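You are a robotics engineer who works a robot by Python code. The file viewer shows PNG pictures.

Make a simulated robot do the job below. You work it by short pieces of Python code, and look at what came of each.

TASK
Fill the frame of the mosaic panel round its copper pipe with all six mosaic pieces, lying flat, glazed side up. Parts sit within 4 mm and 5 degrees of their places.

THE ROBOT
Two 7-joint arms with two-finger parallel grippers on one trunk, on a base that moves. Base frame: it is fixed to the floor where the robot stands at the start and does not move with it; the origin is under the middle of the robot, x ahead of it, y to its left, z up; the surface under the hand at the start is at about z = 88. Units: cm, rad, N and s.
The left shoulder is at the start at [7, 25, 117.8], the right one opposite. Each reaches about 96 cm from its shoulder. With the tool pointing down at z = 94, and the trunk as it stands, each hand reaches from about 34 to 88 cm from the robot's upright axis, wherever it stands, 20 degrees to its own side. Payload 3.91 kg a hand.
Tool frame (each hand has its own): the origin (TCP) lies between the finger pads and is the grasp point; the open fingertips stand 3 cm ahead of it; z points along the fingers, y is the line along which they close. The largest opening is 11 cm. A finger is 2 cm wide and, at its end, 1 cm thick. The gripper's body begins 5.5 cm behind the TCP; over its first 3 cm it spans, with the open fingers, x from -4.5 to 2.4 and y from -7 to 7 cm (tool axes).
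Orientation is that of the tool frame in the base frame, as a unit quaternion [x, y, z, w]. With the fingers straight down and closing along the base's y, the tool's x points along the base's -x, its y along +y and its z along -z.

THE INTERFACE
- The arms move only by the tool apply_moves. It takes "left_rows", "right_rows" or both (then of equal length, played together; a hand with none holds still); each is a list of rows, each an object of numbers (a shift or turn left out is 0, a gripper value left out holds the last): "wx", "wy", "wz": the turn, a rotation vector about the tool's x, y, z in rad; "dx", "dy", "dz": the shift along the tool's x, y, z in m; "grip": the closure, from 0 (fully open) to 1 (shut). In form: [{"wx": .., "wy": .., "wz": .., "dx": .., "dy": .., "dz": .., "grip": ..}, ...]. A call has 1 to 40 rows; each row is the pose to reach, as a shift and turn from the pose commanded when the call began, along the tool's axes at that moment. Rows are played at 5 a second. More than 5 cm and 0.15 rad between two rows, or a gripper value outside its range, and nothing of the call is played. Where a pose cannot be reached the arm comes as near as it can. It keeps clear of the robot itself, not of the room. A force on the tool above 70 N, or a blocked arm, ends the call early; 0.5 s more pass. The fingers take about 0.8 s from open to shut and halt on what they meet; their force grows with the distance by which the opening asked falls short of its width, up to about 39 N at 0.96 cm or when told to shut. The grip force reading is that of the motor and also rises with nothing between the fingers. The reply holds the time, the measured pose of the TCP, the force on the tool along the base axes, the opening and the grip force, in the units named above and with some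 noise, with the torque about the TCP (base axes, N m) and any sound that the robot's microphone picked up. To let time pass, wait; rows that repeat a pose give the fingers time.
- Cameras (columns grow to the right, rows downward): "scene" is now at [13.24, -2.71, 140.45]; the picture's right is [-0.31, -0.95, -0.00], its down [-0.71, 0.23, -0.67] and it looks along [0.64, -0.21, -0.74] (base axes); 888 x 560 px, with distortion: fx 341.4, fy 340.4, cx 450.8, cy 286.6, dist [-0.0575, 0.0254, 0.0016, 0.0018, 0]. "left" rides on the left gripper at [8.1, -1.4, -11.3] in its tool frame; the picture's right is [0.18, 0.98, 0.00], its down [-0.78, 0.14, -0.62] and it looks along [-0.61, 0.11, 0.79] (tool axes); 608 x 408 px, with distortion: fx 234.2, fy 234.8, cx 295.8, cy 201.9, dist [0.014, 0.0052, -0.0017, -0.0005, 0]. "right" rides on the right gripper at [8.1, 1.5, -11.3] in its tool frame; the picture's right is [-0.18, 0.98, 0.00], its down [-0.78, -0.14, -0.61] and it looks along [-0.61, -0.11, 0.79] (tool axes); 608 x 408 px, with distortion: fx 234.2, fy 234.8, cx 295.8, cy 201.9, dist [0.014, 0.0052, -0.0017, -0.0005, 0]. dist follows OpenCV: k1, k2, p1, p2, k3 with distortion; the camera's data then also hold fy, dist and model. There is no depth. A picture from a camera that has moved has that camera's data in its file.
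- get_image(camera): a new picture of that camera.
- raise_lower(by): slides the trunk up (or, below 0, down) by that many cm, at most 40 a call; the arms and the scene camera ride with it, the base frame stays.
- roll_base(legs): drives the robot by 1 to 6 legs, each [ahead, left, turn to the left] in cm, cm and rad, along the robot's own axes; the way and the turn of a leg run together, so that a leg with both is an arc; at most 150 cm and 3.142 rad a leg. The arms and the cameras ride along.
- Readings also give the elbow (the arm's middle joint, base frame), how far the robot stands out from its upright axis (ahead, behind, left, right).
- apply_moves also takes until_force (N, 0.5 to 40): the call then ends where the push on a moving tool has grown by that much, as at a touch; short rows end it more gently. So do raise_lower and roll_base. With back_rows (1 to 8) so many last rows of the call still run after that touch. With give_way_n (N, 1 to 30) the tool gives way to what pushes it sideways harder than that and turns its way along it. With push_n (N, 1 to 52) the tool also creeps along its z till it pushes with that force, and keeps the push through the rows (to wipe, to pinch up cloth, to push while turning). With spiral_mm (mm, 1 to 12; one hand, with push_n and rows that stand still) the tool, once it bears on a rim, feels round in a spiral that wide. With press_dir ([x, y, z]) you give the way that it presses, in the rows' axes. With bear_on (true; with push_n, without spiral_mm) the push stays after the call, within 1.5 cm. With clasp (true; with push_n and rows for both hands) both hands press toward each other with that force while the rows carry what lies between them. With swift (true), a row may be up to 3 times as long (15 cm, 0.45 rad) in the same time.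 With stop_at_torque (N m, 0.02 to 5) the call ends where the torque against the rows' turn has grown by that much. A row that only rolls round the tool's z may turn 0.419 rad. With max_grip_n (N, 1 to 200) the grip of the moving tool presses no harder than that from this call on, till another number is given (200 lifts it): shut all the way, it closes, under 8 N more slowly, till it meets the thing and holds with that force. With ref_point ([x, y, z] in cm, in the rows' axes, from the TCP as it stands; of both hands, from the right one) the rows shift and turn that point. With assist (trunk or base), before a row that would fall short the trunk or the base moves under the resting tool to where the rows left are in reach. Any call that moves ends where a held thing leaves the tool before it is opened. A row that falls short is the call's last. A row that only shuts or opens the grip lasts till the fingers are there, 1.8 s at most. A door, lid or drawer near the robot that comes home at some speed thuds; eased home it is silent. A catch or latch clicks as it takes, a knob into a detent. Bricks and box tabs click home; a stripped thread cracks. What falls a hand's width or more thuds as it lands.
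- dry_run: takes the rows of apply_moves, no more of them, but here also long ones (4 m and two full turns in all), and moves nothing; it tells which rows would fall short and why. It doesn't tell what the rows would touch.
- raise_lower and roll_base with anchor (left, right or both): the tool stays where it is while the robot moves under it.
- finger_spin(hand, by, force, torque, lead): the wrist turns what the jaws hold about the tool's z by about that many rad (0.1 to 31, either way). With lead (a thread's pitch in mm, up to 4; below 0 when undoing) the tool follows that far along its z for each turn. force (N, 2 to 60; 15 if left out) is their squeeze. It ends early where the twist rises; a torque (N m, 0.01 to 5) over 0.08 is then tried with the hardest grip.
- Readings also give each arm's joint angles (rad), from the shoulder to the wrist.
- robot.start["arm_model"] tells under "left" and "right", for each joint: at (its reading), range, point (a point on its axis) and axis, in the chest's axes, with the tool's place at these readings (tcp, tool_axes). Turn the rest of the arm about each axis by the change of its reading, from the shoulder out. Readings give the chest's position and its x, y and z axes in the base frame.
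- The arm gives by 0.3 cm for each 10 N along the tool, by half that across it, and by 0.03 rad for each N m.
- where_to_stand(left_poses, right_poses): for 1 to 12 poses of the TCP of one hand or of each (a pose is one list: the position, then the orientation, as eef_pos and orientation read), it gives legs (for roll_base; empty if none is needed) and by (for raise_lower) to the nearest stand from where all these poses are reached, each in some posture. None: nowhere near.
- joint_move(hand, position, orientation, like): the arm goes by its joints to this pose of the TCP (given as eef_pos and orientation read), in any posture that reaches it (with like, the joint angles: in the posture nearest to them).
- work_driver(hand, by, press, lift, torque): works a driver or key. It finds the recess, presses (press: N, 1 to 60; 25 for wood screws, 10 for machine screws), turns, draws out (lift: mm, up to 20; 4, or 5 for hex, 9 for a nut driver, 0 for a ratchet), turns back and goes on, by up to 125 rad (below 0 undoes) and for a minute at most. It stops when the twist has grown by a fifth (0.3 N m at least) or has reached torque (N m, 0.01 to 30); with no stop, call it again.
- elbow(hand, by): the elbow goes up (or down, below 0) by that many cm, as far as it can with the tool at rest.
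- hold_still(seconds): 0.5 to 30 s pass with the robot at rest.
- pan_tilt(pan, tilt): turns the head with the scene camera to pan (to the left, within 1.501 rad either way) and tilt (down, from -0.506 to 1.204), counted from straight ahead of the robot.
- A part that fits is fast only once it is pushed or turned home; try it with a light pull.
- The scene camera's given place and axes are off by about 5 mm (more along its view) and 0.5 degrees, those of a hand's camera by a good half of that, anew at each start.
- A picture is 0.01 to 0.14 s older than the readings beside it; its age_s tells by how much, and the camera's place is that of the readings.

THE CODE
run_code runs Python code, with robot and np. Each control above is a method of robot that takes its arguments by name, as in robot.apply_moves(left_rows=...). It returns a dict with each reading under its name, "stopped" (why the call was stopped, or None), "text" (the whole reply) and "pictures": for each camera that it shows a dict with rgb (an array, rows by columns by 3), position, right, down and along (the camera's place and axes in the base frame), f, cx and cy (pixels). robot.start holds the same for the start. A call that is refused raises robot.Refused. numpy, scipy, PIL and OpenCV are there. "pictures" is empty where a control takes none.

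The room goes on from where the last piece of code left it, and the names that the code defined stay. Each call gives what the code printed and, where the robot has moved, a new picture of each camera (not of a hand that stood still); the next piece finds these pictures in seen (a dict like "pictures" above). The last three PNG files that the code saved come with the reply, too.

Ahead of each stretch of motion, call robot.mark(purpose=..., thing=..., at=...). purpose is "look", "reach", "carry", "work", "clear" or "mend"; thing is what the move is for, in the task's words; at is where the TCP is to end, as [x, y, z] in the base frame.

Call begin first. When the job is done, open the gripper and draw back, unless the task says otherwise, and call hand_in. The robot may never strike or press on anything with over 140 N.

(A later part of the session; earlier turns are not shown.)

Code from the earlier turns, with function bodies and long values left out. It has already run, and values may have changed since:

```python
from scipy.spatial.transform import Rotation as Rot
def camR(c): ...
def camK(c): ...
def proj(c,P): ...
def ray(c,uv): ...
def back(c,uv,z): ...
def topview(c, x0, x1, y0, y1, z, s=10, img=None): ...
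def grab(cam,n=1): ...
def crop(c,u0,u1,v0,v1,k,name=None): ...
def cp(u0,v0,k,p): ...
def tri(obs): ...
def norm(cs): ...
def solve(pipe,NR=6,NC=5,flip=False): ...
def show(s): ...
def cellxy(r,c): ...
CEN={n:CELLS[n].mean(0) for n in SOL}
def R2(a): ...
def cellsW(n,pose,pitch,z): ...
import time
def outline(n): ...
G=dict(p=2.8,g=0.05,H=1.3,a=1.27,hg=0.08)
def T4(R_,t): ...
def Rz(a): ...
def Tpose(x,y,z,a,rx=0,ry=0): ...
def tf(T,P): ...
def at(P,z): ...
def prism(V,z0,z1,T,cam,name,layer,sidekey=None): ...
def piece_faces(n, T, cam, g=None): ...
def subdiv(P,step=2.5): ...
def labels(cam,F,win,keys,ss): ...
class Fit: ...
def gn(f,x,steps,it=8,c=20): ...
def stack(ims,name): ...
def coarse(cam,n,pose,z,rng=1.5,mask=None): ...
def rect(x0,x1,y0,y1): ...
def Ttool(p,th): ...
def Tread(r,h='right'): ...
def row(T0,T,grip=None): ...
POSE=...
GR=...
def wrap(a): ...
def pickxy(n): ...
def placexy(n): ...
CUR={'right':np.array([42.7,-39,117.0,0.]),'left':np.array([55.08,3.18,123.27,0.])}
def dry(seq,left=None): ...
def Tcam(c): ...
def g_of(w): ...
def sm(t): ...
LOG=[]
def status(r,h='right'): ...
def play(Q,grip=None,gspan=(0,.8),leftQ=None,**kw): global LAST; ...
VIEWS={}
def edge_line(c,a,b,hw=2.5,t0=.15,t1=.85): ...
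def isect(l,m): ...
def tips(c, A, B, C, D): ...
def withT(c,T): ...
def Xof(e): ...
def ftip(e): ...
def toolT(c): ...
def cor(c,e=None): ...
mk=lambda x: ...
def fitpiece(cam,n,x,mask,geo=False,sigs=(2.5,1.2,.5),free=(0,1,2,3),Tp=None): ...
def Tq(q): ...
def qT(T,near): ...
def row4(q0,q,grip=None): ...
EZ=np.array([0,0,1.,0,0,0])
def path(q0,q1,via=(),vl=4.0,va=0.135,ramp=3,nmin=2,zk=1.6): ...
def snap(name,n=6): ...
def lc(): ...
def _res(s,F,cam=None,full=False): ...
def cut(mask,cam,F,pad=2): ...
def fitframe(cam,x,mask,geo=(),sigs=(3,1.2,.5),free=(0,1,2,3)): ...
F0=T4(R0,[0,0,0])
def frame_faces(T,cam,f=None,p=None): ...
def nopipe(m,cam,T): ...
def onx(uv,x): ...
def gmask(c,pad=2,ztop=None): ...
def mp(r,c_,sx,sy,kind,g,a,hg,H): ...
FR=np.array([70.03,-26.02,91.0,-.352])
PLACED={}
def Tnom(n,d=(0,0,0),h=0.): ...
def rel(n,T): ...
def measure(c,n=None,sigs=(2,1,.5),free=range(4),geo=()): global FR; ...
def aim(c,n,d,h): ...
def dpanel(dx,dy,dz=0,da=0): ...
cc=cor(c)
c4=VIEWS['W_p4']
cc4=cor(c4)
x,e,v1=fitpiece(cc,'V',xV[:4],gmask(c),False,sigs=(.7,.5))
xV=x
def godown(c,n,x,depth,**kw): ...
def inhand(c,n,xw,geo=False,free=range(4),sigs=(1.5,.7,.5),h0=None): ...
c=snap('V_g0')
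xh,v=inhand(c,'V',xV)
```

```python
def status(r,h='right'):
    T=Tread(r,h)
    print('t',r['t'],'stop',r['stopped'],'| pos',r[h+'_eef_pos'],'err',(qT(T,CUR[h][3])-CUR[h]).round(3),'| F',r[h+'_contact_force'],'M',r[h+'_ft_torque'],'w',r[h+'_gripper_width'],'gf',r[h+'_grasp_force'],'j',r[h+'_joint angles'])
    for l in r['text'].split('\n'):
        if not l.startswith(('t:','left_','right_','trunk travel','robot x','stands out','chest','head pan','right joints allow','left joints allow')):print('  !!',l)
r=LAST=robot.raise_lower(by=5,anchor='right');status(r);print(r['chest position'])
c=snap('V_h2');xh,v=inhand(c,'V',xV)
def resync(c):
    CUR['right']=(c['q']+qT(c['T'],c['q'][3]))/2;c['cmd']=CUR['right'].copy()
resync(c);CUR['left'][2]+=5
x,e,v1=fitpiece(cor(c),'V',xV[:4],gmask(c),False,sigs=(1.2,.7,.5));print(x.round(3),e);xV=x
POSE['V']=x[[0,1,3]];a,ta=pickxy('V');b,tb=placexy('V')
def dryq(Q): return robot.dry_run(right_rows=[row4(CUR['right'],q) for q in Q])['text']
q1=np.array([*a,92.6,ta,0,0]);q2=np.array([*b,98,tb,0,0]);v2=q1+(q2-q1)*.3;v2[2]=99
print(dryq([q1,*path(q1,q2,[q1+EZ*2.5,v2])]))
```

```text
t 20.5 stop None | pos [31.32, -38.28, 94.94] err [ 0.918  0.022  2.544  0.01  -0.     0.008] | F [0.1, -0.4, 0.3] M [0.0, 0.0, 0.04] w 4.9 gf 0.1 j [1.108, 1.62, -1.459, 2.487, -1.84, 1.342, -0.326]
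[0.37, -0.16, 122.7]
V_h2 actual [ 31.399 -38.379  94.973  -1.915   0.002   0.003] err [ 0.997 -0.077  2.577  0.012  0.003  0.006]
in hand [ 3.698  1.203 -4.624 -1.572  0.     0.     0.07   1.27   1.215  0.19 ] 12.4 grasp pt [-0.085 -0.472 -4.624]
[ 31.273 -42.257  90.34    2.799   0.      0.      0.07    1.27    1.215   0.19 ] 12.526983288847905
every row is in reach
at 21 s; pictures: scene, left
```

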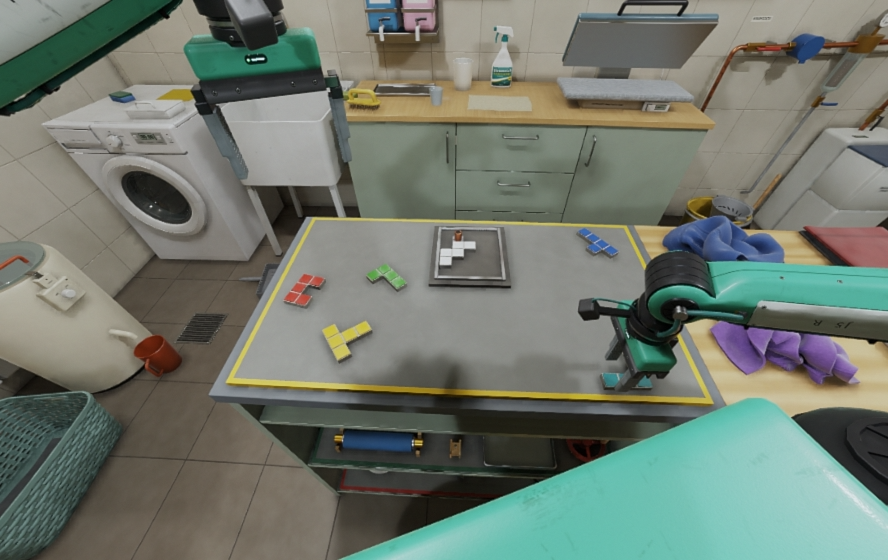

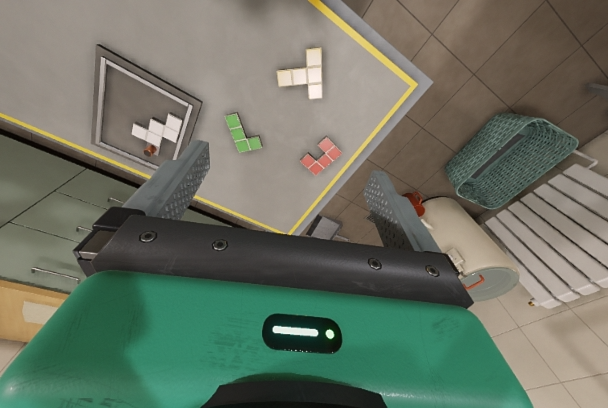

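```python
def godown(c,n,x,depth,**kw):
    POSE[n]=x[[0,1,3]];a,ta=pickxy(n);ta=c['cmd'][3]+wrap(ta-c['cmd'][3]);tgt=np.array([*a,x[2]+3-depth,ta-.003,0,0])
    d=tgt-c['q'];d[4:]*=.5;print('delta',d.round(3));q=c['cmd']+d;v=q.copy();v[2]-=d[2]*.35
    return play(path(CUR['right'],q,[v],vl=2,ramp=2),**kw)
godown(c,'V',xV,.68)
c=snap('V_g0');xh,v=inhand(c,'V',xV);stack([v],'a5.png')
```

```text
delta [-0.44   0.246 -2.313 -0.002 -0.001 -0.001]
t 21.6 stop None | pos [30.7, -38.03, 92.67] err [-0.22   0.053  0.026  0.001 -0.003  0.003] | F [0.2, 0.1, 0.3] M [0.0, 0.0, 0.0] w 4.9 gf 0.0 j [1.059, 1.602, -1.497, 2.48, -1.915, 1.295, -0.298]
V_g0 actual [ 30.812 -38.21   92.589  -1.916  -0.      0.003] err [-0.108 -0.127 -0.055  0.001  0.     0.   ]
in hand [ 3.772  1.793 -2.374 -1.57   0.     0.     0.07   1.27   1.215  0.19 ] 13.8 grasp pt [-0.007  0.11  -2.374]
at 22 s; pictures: scene, right, a5.png
```

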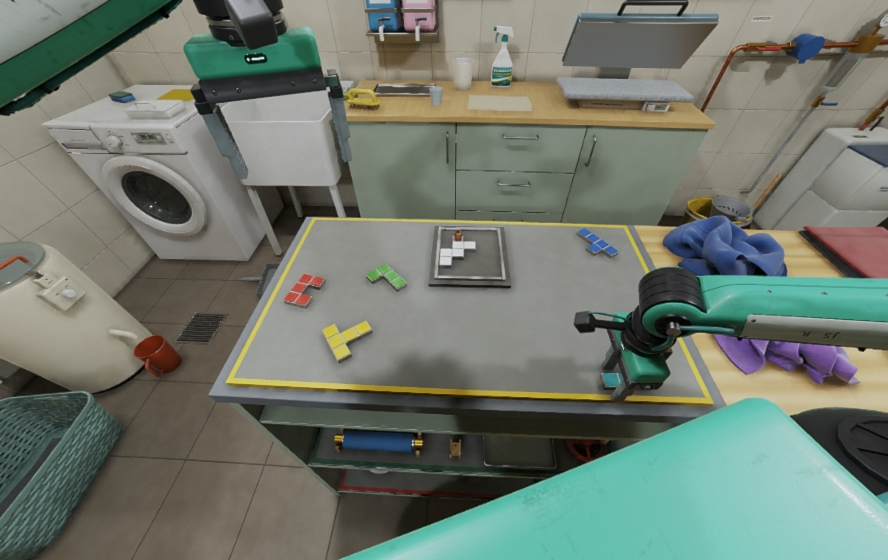

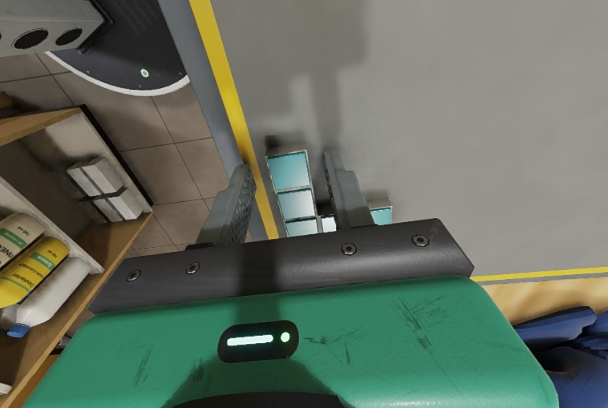

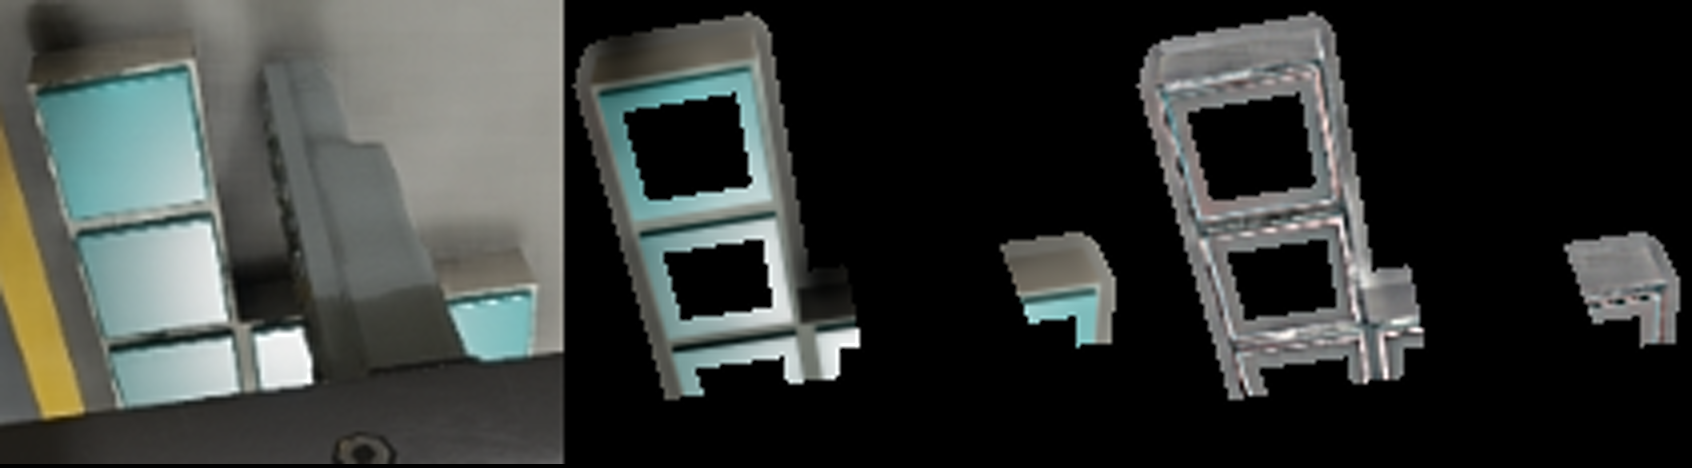

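```python
r=play([CUR['right']],1.0,gspan=(0,1))
c=snap('V_g1');xh,v=inhand(c,'V',xV);stack([v,crop(c,225,405,125,245,8)],'a6.png')
```

```text
t 22.4 stop None | pos [30.86, -37.91, 92.7] err [-0.06   0.173  0.056  0.001 -0.     0.002] | F [-0.3, 0.0, 0.5] M [-0.06, -0.02, -0.01] w 2.59 gf 38.9 j [1.061, 1.602, -1.494, 2.48, -1.911, 1.299, -0.298]
V_g1 actual [ 30.935 -38.092  92.917  -1.917   0.002   0.003] err [ 0.015 -0.008  0.273 -0.     0.002  0.001]
in hand [ 3.82   1.704 -2.452 -1.563  0.     0.     0.07   1.27   1.215  0.19 ] 12.7 grasp pt [ 0.053 -0.006 -2.452]
at 22 s; pictures: scene, right, a6.png
```

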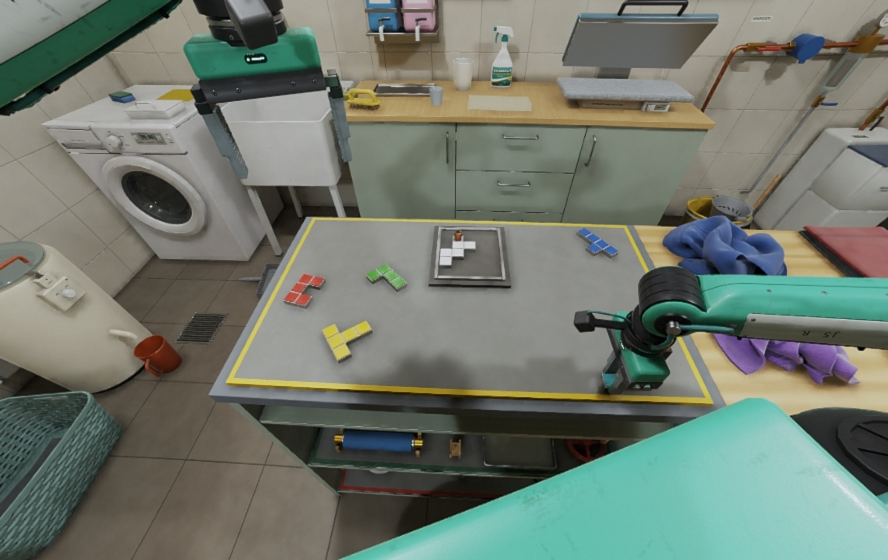

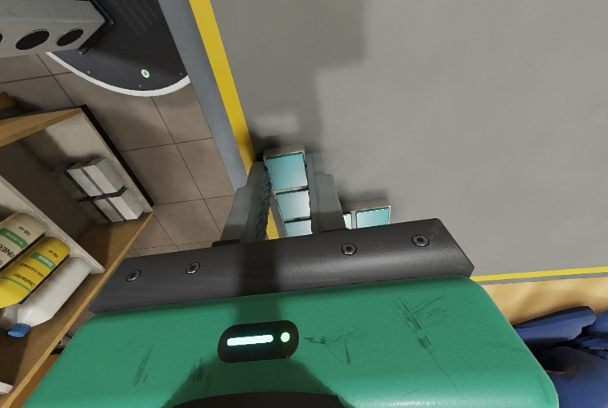

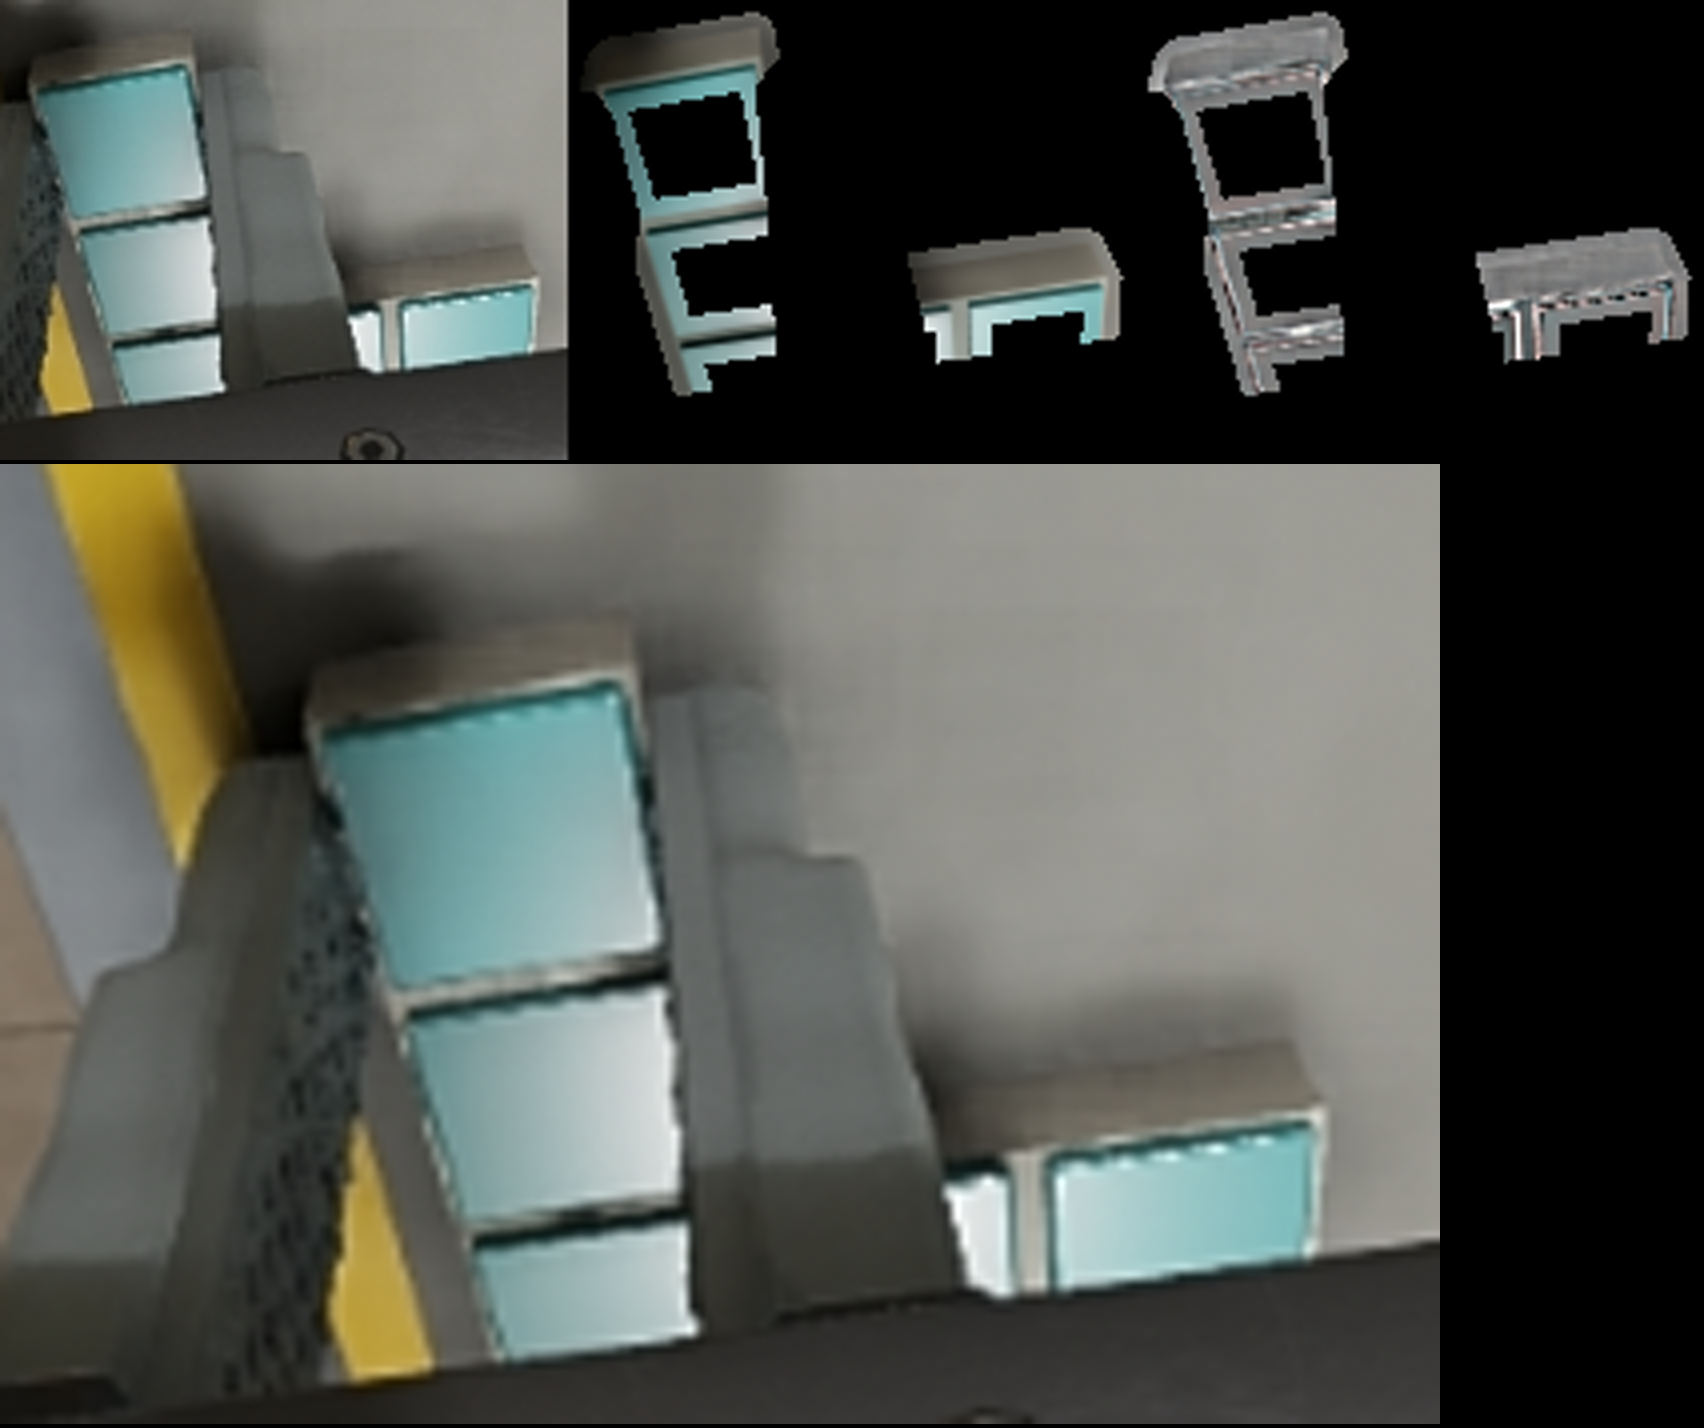

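```python
PANEL=np.array([70.05,-26.1,-.352]);b,tb=placexy('V')
robot.mark(purpose='carry',thing='teal mosaic piece',at=[float(b[0]),float(b[1]),93.9])
r=play(path(CUR['right'],CUR['right']+[.8,.2,2.5,0,0,0],vl=2,ramp=2))
c=snap('V_l');xh2,v=inhand(c,'V',None,h0=xh[:4]);xh3,v3=inhand(c,'V',None,h0=xh[:4],free=range(6))
stack([v,crop(c,225,405,125,245,8)],'a7.png')
```

```text
t 23.8 stop None | pos [31.74, -37.95, 95.11] err [ 0.02  -0.067 -0.034  0.001  0.001  0.003] | F [0.1, -0.4, -0.7] M [0.03, 0.02, -0.01] w 2.59 gf 39.0 j [1.101, 1.602, -1.438, 2.482, -1.829, 1.356, -0.316]
V_l actual [ 31.639 -38.069  95.168  -1.915   0.003   0.005] err [-0.081 -0.186  0.024  0.002  0.003  0.003]
in hand [ 3.82   1.704 -2.452 -1.563  0.     0.     0.07   1.27   1.215  0.19 ] 12.0 grasp pt [ 0.053 -0.006 -2.452]
in hand [ 3.82   1.704 -2.452 -1.563  0.     0.     0.07   1.27   1.215  0.19 ] 12.0 grasp pt [ 0.053 -0.006 -2.452]
at 24 s; pictures: scene, right, a7.png
```

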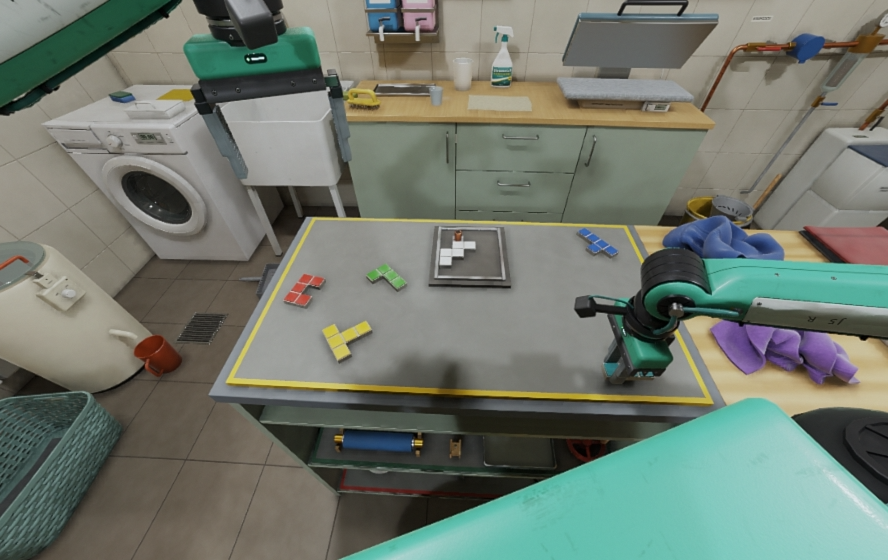

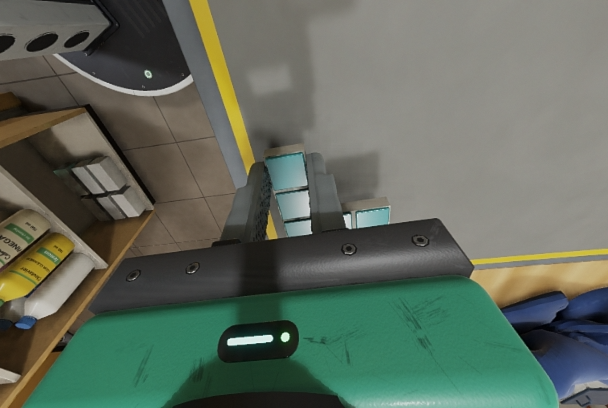

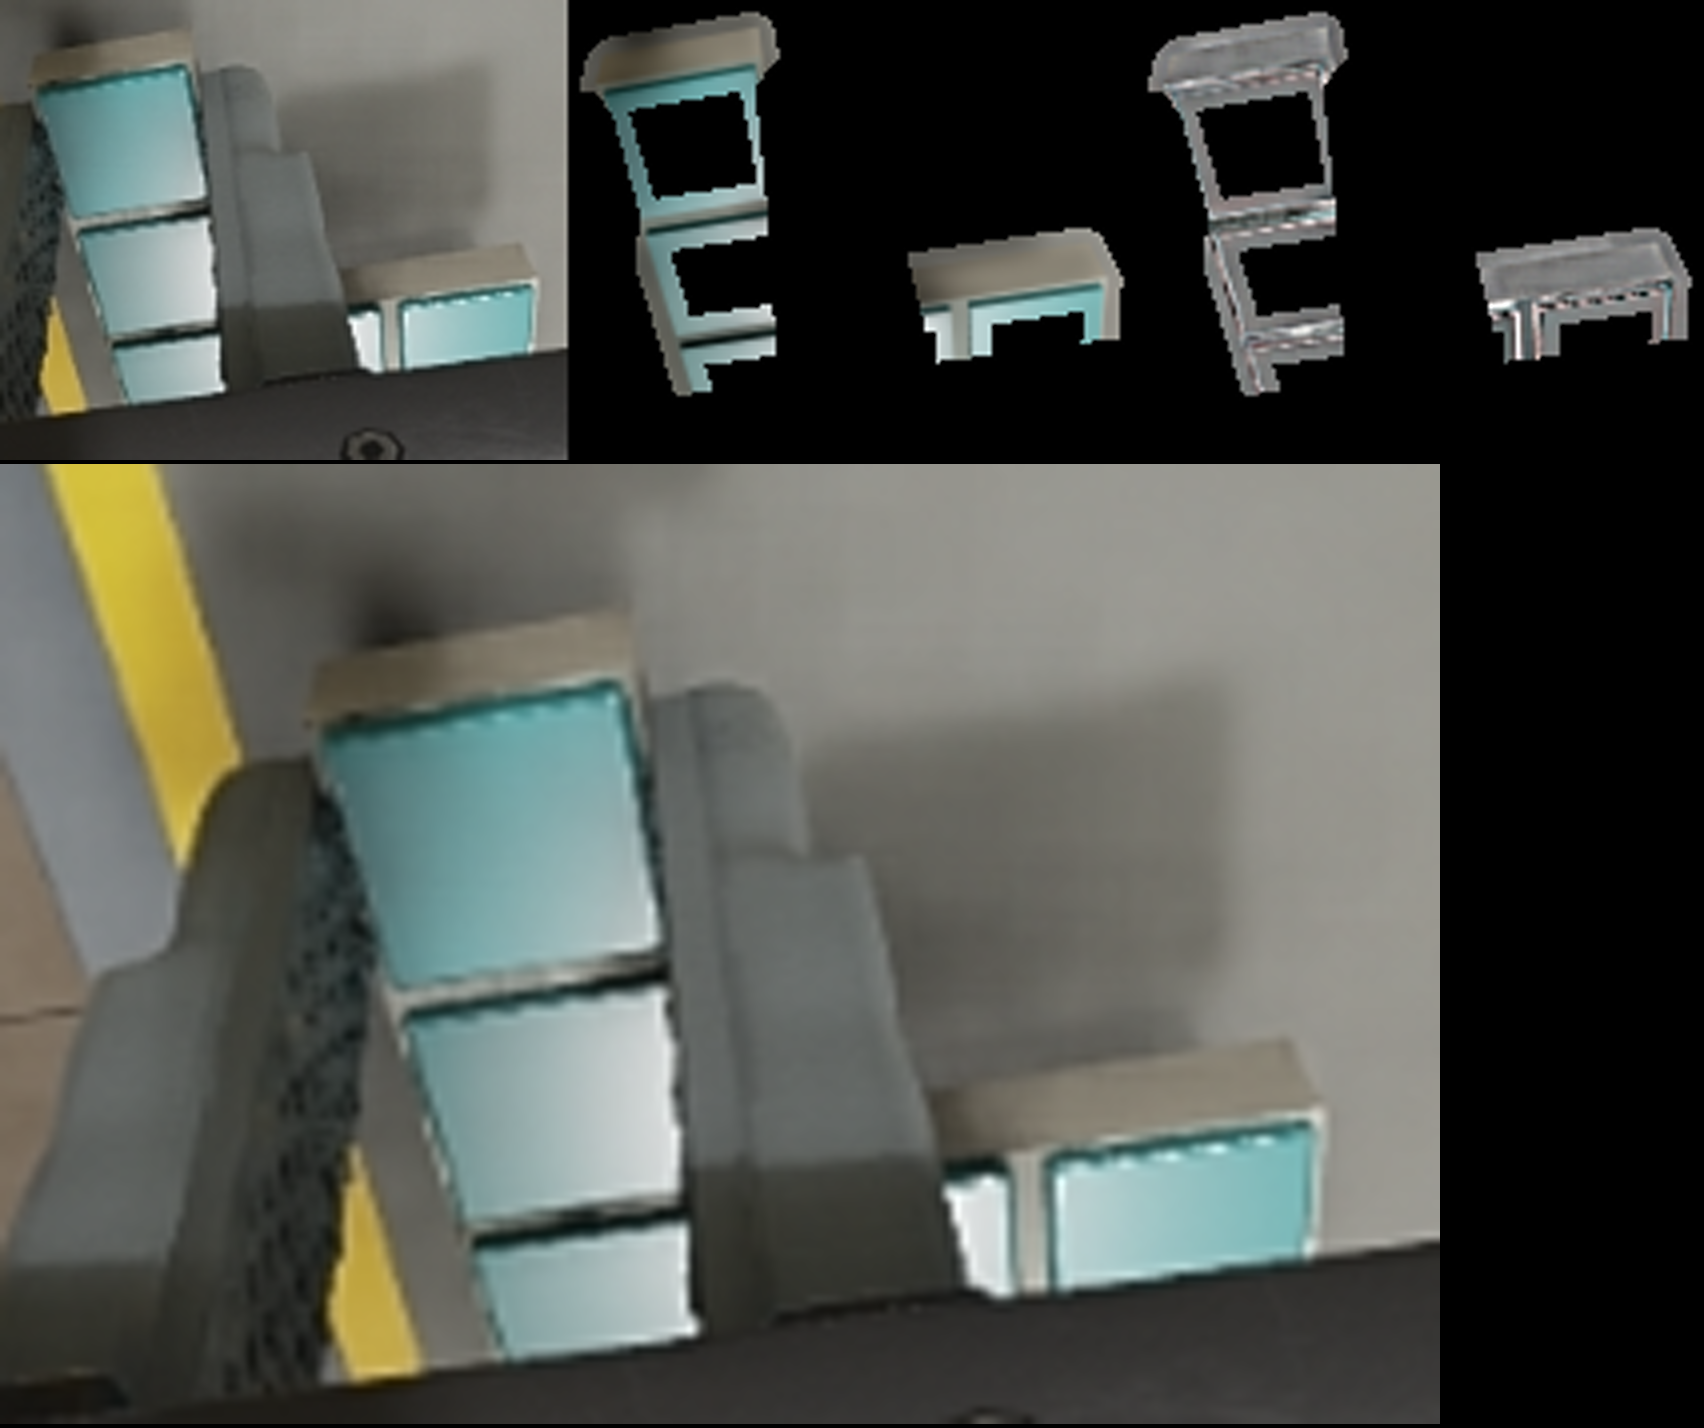

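```python
_gn=gn
def gn(f,x,steps,it=8,c=20):
    x,e=_gn(f,x,steps,it,c);steps=np.array(steps,float)*1.5;xs=[];rng=np.random.default_rng(0)
    for i in range(16):
        if i%8==0: J=np.array([(f(x+d)-f(x-d))/2 for d in np.diag(steps)]).T
        j=rng.normal(size=len(x))*steps*.1;r=(f(x+j)+f(x-j))/2
        w=1/np.sqrt(1+(r/c)**2);H=J.T@(J*w[:,None])
        x=x-np.linalg.solve(H+1e-5*np.trace(H)/len(x)*np.eye(len(x)),J.T@(w*r))*steps;xs.append(x)
    x=np.mean(xs[-6:],0);return x,np.sqrt(np.mean(f(x)**2))
xh,v=inhand(c,'V',None,h0=xh[:4]);HAND=xh[:6].copy()
FR=np.array([70.05,-26.1,90.9,-.352])
def placeq(n,h,d=(0,0,0)): return qT(Tpose(*FR)@Tnom(n,np.array(d),h)@np.linalg.inv(F0@Tpose(*HAND)),placexy(n)[1])
tgt=placeq('V',4.2);q0=CUR['right'];print(tgt)
v1=q0+(tgt-q0)*.25;v1[2]=99;v2=q0+(tgt-q0)*.85;v2[2]=99
Q=path(q0,tgt,[v1,v2]);d=dryq(Q);print(len(Q),d)
if d.startswith('every'):
    r=play(Q)
    c=snap('V_p0');xh,v1=inhand(c,'V',None,h0=xh[:4]);HAND=xh[:6].copy();v=measure(c,'V',sigs=(3,2,1,.5));stack([v,v1,crop(c,130,530,0,250,4)],'a8.png')
```

```text
in hand [ 3.863  1.706 -2.511 -1.563  0.     0.     0.07   1.27   1.215  0.19 ] 11.9 grasp pt [ 0.097 -0.004 -2.511]
[ 76.63138291 -28.47121306  98.19085005  -5.07233588   0.           0.        ]
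27 every row is in reach
t 29.7 stop None | pos [76.6, -28.37, 98.29] err [-0.031  0.101  0.099  0.     0.001 -0.002] | F [-1.0, 0.0, -1.6] M [-0.03, 0.01, 0.02] w 2.59 gf 39.4 j [1.365, 0.517, -1.283, 1.016, -1.822, 1.627, 2.396]
V_p0 actual [ 76.284 -28.3    98.341  -5.071  -0.001   0.002] err [-0.347  0.171  0.15   0.001 -0.001  0.002]
in hand [ 3.798  1.672 -2.446 -1.565  0.     0.     0.07   1.27   1.215  0.19 ] 17.0 grasp pt [ 0.029 -0.032 -2.446]
frame [ 69.8302 -25.8381  90.9374  -0.3523   0.       0.    ] 8.07 {}
piece off nominal [-0.064 -0.2    4.373  0.    -0.002  0.001]
at 30 s; pictures: scene, right
```

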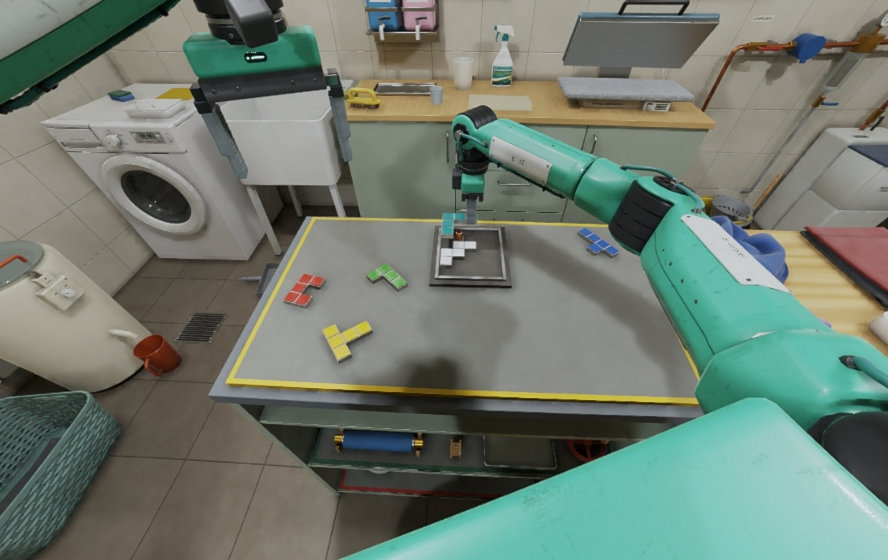

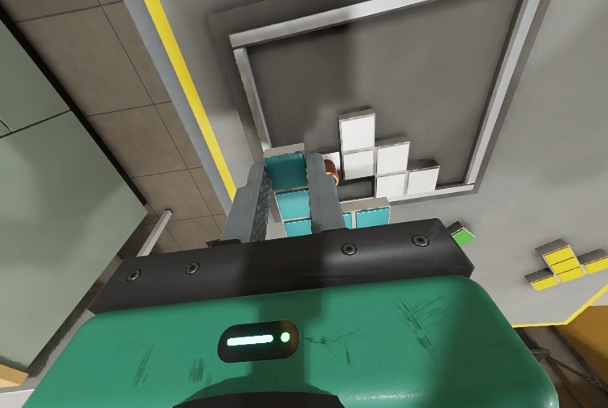

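```python
t0=time.time()
v=measure(c,'V',sigs=(.5,),free=range(6),geo=['ch','hv','w','hf','bm']);x6=c['FR'].copy()
v=measure(c,'V',sigs=(.5,),free=range(6),geo=['dy'])
cc=cor(c)
def placed_fit(c,n,held=None,free=range(4),geo=False,sigs=(1.2,.5)):
    cc=cor(c);Tf=Tpose(*c['FR']);m=nopipe(gmask(c),cc,Tf)
    if held: m=cut(m,cc,piece_faces(held,cc['Tt']@F0@Tpose(*HAND),cc))
    for k,T in PLACED.items():
        if k!=n: m=cut(m,cc,[f for f in piece_faces(k,Tf@T,cc) if f[0]>10],1)
    m=cut(m,cc,[f for f in frame_faces(Tf,cc) if f[1][:2] in('Ft','Ct')],1)
    T=PLACED[n];x,e,v1=fitpiece(cc,n,[*T[:3,3],np.arctan2(T[1,0],T[0,0])],m,geo,Tp=Tf,sigs=sigs,free=free)
    print(n,'placed off nominal',rel(n,Tpose(*x[:6])).round(3),x[6:].round(3) if geo else '',round(e,1));return x,v1
c['FR']=x6
x,v1=placed_fit(c,'W','V');x,v2=placed_fit(c,'W','V',geo=True)
stack([v,v1,v2],'a9.png');crop(c,250,490,95,250,7,'b9.png');print(time.time()-t0)
```

```text
frame [ 69.8463 -25.8247  90.8867  -0.352   -0.0052   0.0039] 7.28 {'ch': 0.137, 'hv': 0.473, 'w': 0.625, 'hf': 0.674, 'bm': 1.168}
piece off nominal [-0.093 -0.246  4.463 -0.     0.003 -0.003]
frame [ 69.8391 -25.8449  90.9457  -0.352   -0.0044   0.001 ] 7.45 {'dy': -0.008}
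piece off nominal [-0.079 -0.22   4.386 -0.     0.003  0.   ]
W placed off nominal [-0.004 -0.044  0.064  0.003  0.    -0.   ]  10.7
W placed off nominal [-0.034  0.033 -0.066  0.002  0.    -0.   ] [0.038 1.269 1.231 0.163] 9.9
18.278331995010376
at 30 s; pictures: b9.png
```

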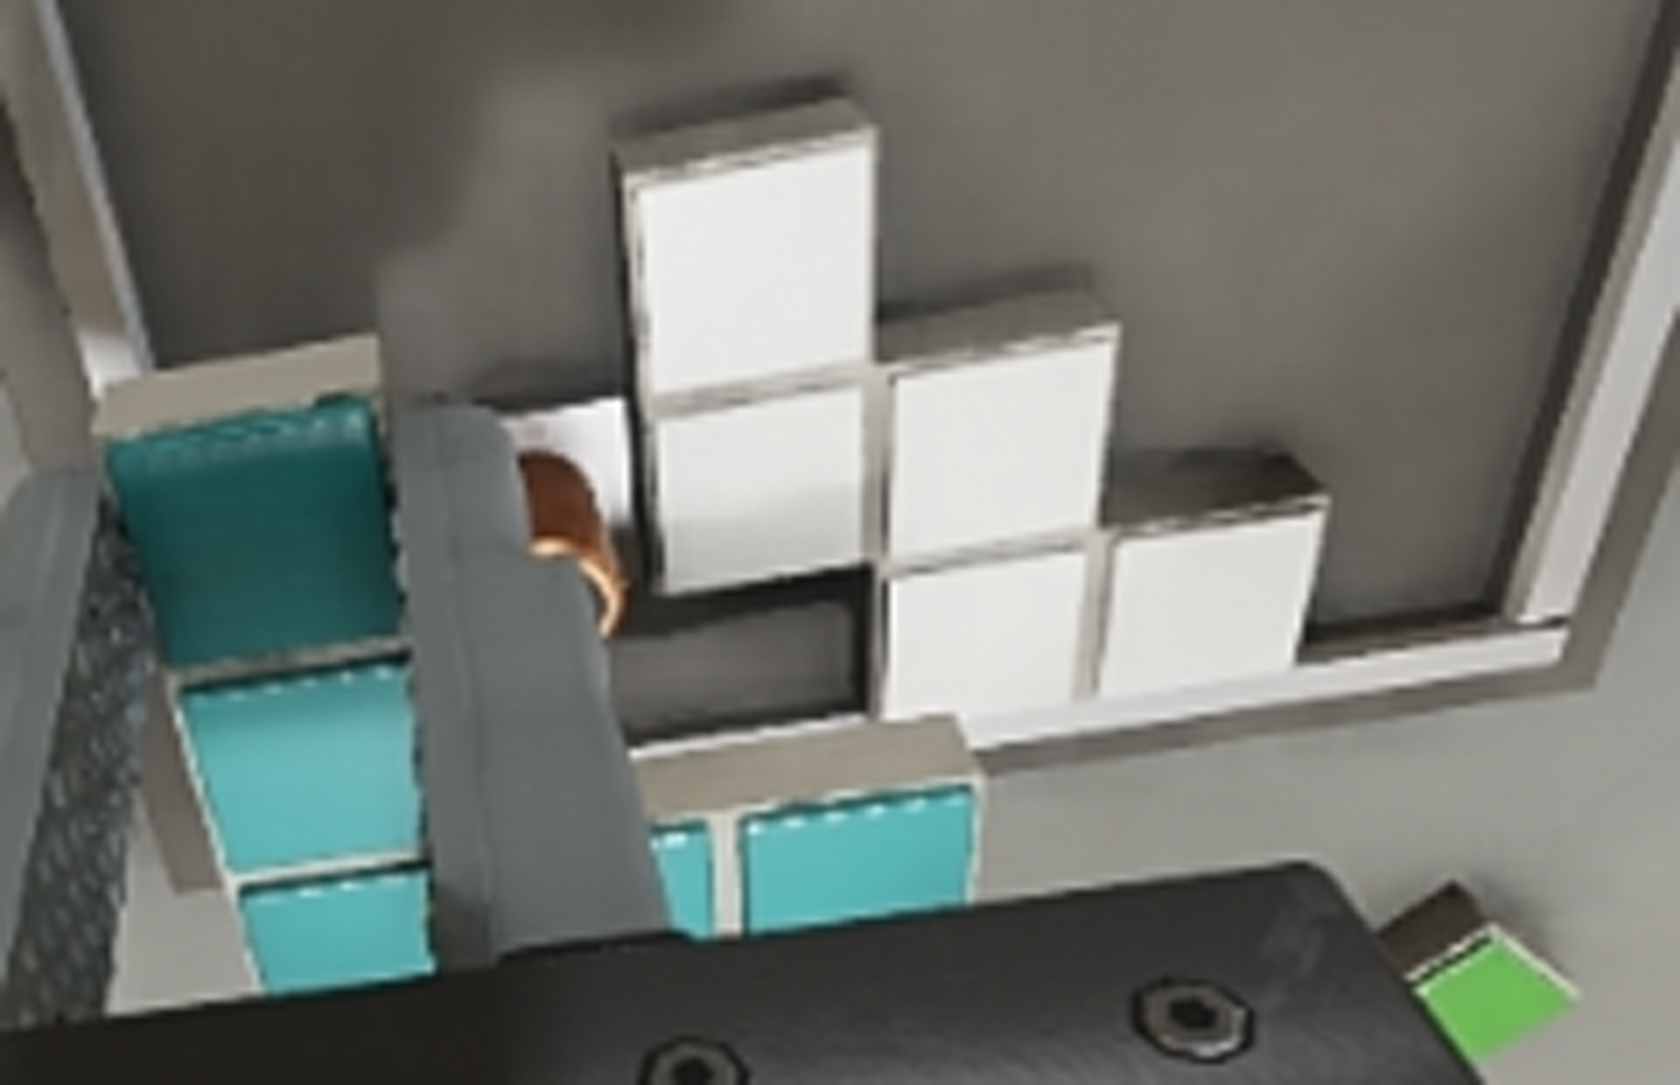

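```python
PLACED['W']=Tnom('W',np.array([0.,0.,.003]));HAND=np.array([3.82,1.695,-2.46,-1.564,0,0])
measure(c,'V',sigs=(.5,))
DV=(0.03,0.03,0);q=aim(c,'V',DV,1.55);print((q-CUR['right']).round(3))
r=play(path(CUR['right'],q,vl=2))
c=snap('V_p1');v=measure(c,'V');x,v1=placed_fit(c,'W','V');crop(c,200,500,60,260,6,'b9.png');
```

```text
frame [ 69.8338 -25.8409  90.9435  -0.3524   0.       0.    ] 8.4 {}
piece off nominal [-0.092 -0.176  4.353  0.001 -0.002  0.001]
[ 0.178  0.148 -2.808 -0.001  0.001 -0.002]
t 31.3 stop None | pos [76.76, -28.26, 95.34] err [-0.049  0.063 -0.043  0.001  0.     0.003] | F [0.1, 0.0, -0.3] M [-0.04, -0.02, -0.04] w 2.59 gf 39.3 j [1.332, 0.501, -1.293, 0.981, -1.836, 1.581, 2.379]
V_p1 actual [ 76.593 -28.212  95.428  -5.07   -0.      0.002] err [-0.217  0.111  0.045  0.003 -0.001  0.004]
frame [ 69.8865 -25.7368  90.9362  -0.3526   0.       0.    ] 8.54 {}
piece off nominal [ 0.146 -0.101  1.453  0.002 -0.001  0.002]
W placed off nominal [ 0.031 -0.071  0.061  0.     0.    -0.   ]  10.9
at 31 s; pictures: scene, right, b9.png
```

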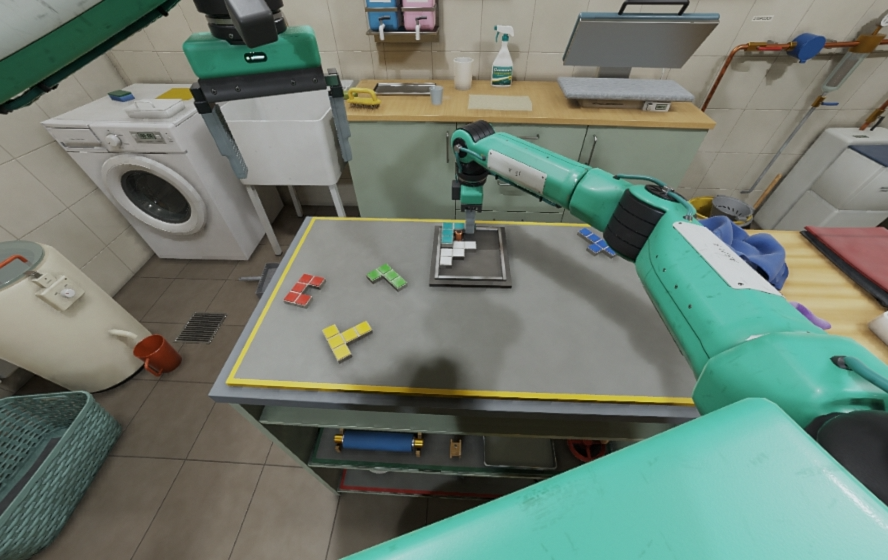

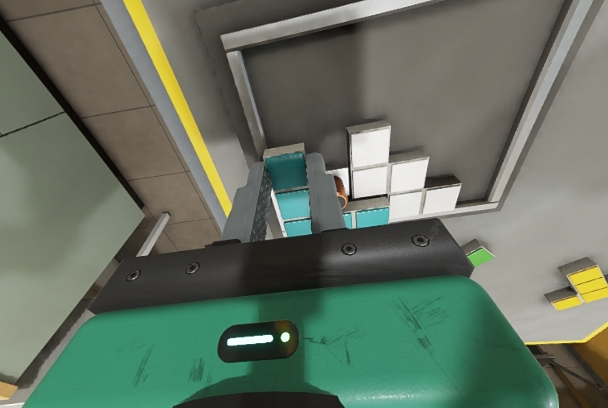

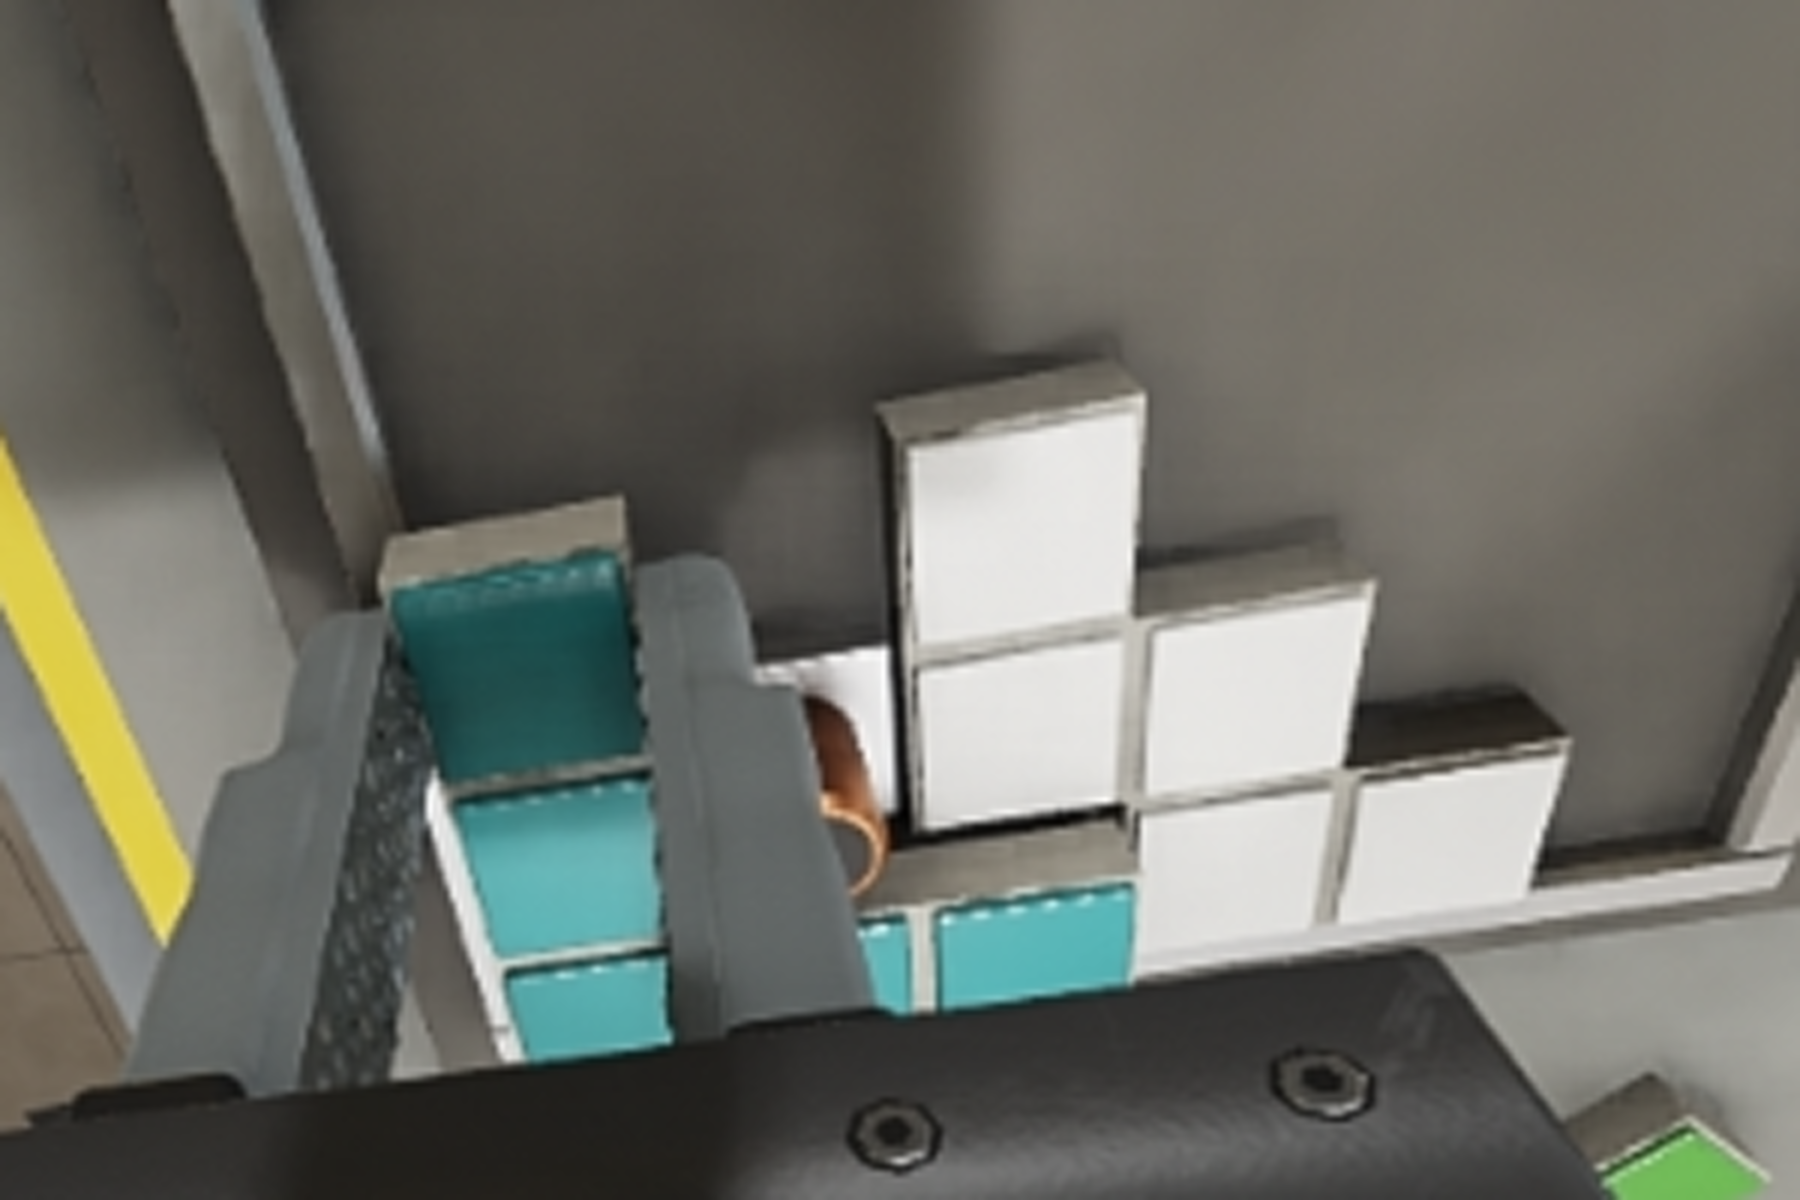

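```python
d=dpanel(-.10,.14,0,-.001)
r=play([CUR['right']+d-EZ*.12,CUR['right']+d-EZ*.4,CUR['right']+d-EZ*.6])
c=snap('V_p2');v=measure(c,'V',sigs=(1.5,.5));crop(c,200,500,60,260,6,'b9.png');
```

```text
t 32.2 stop None | pos [76.64, -28.29, 94.81] err [-0.124 -0.133  0.027  0.002  0.     0.003] | F [-1.2, -0.2, -1.0] M [0.0, 0.02, -0.02] w 2.59 gf 38.9 j [1.325, 0.503, -1.295, 0.986, -1.838, 1.574, 2.381]
V_p2 actual [ 76.492 -28.274  94.928  -5.071   0.      0.   ] err [-0.272 -0.117  0.144  0.003 -0.001  0.002]
frame [ 69.9112 -25.8102  90.9426  -0.3534   0.       0.    ] 8.55 {}
piece off nominal [ 0.03  -0.126  0.946  0.002  0.     0.   ]
at 32 s; pictures: scene, right, b9.png
```

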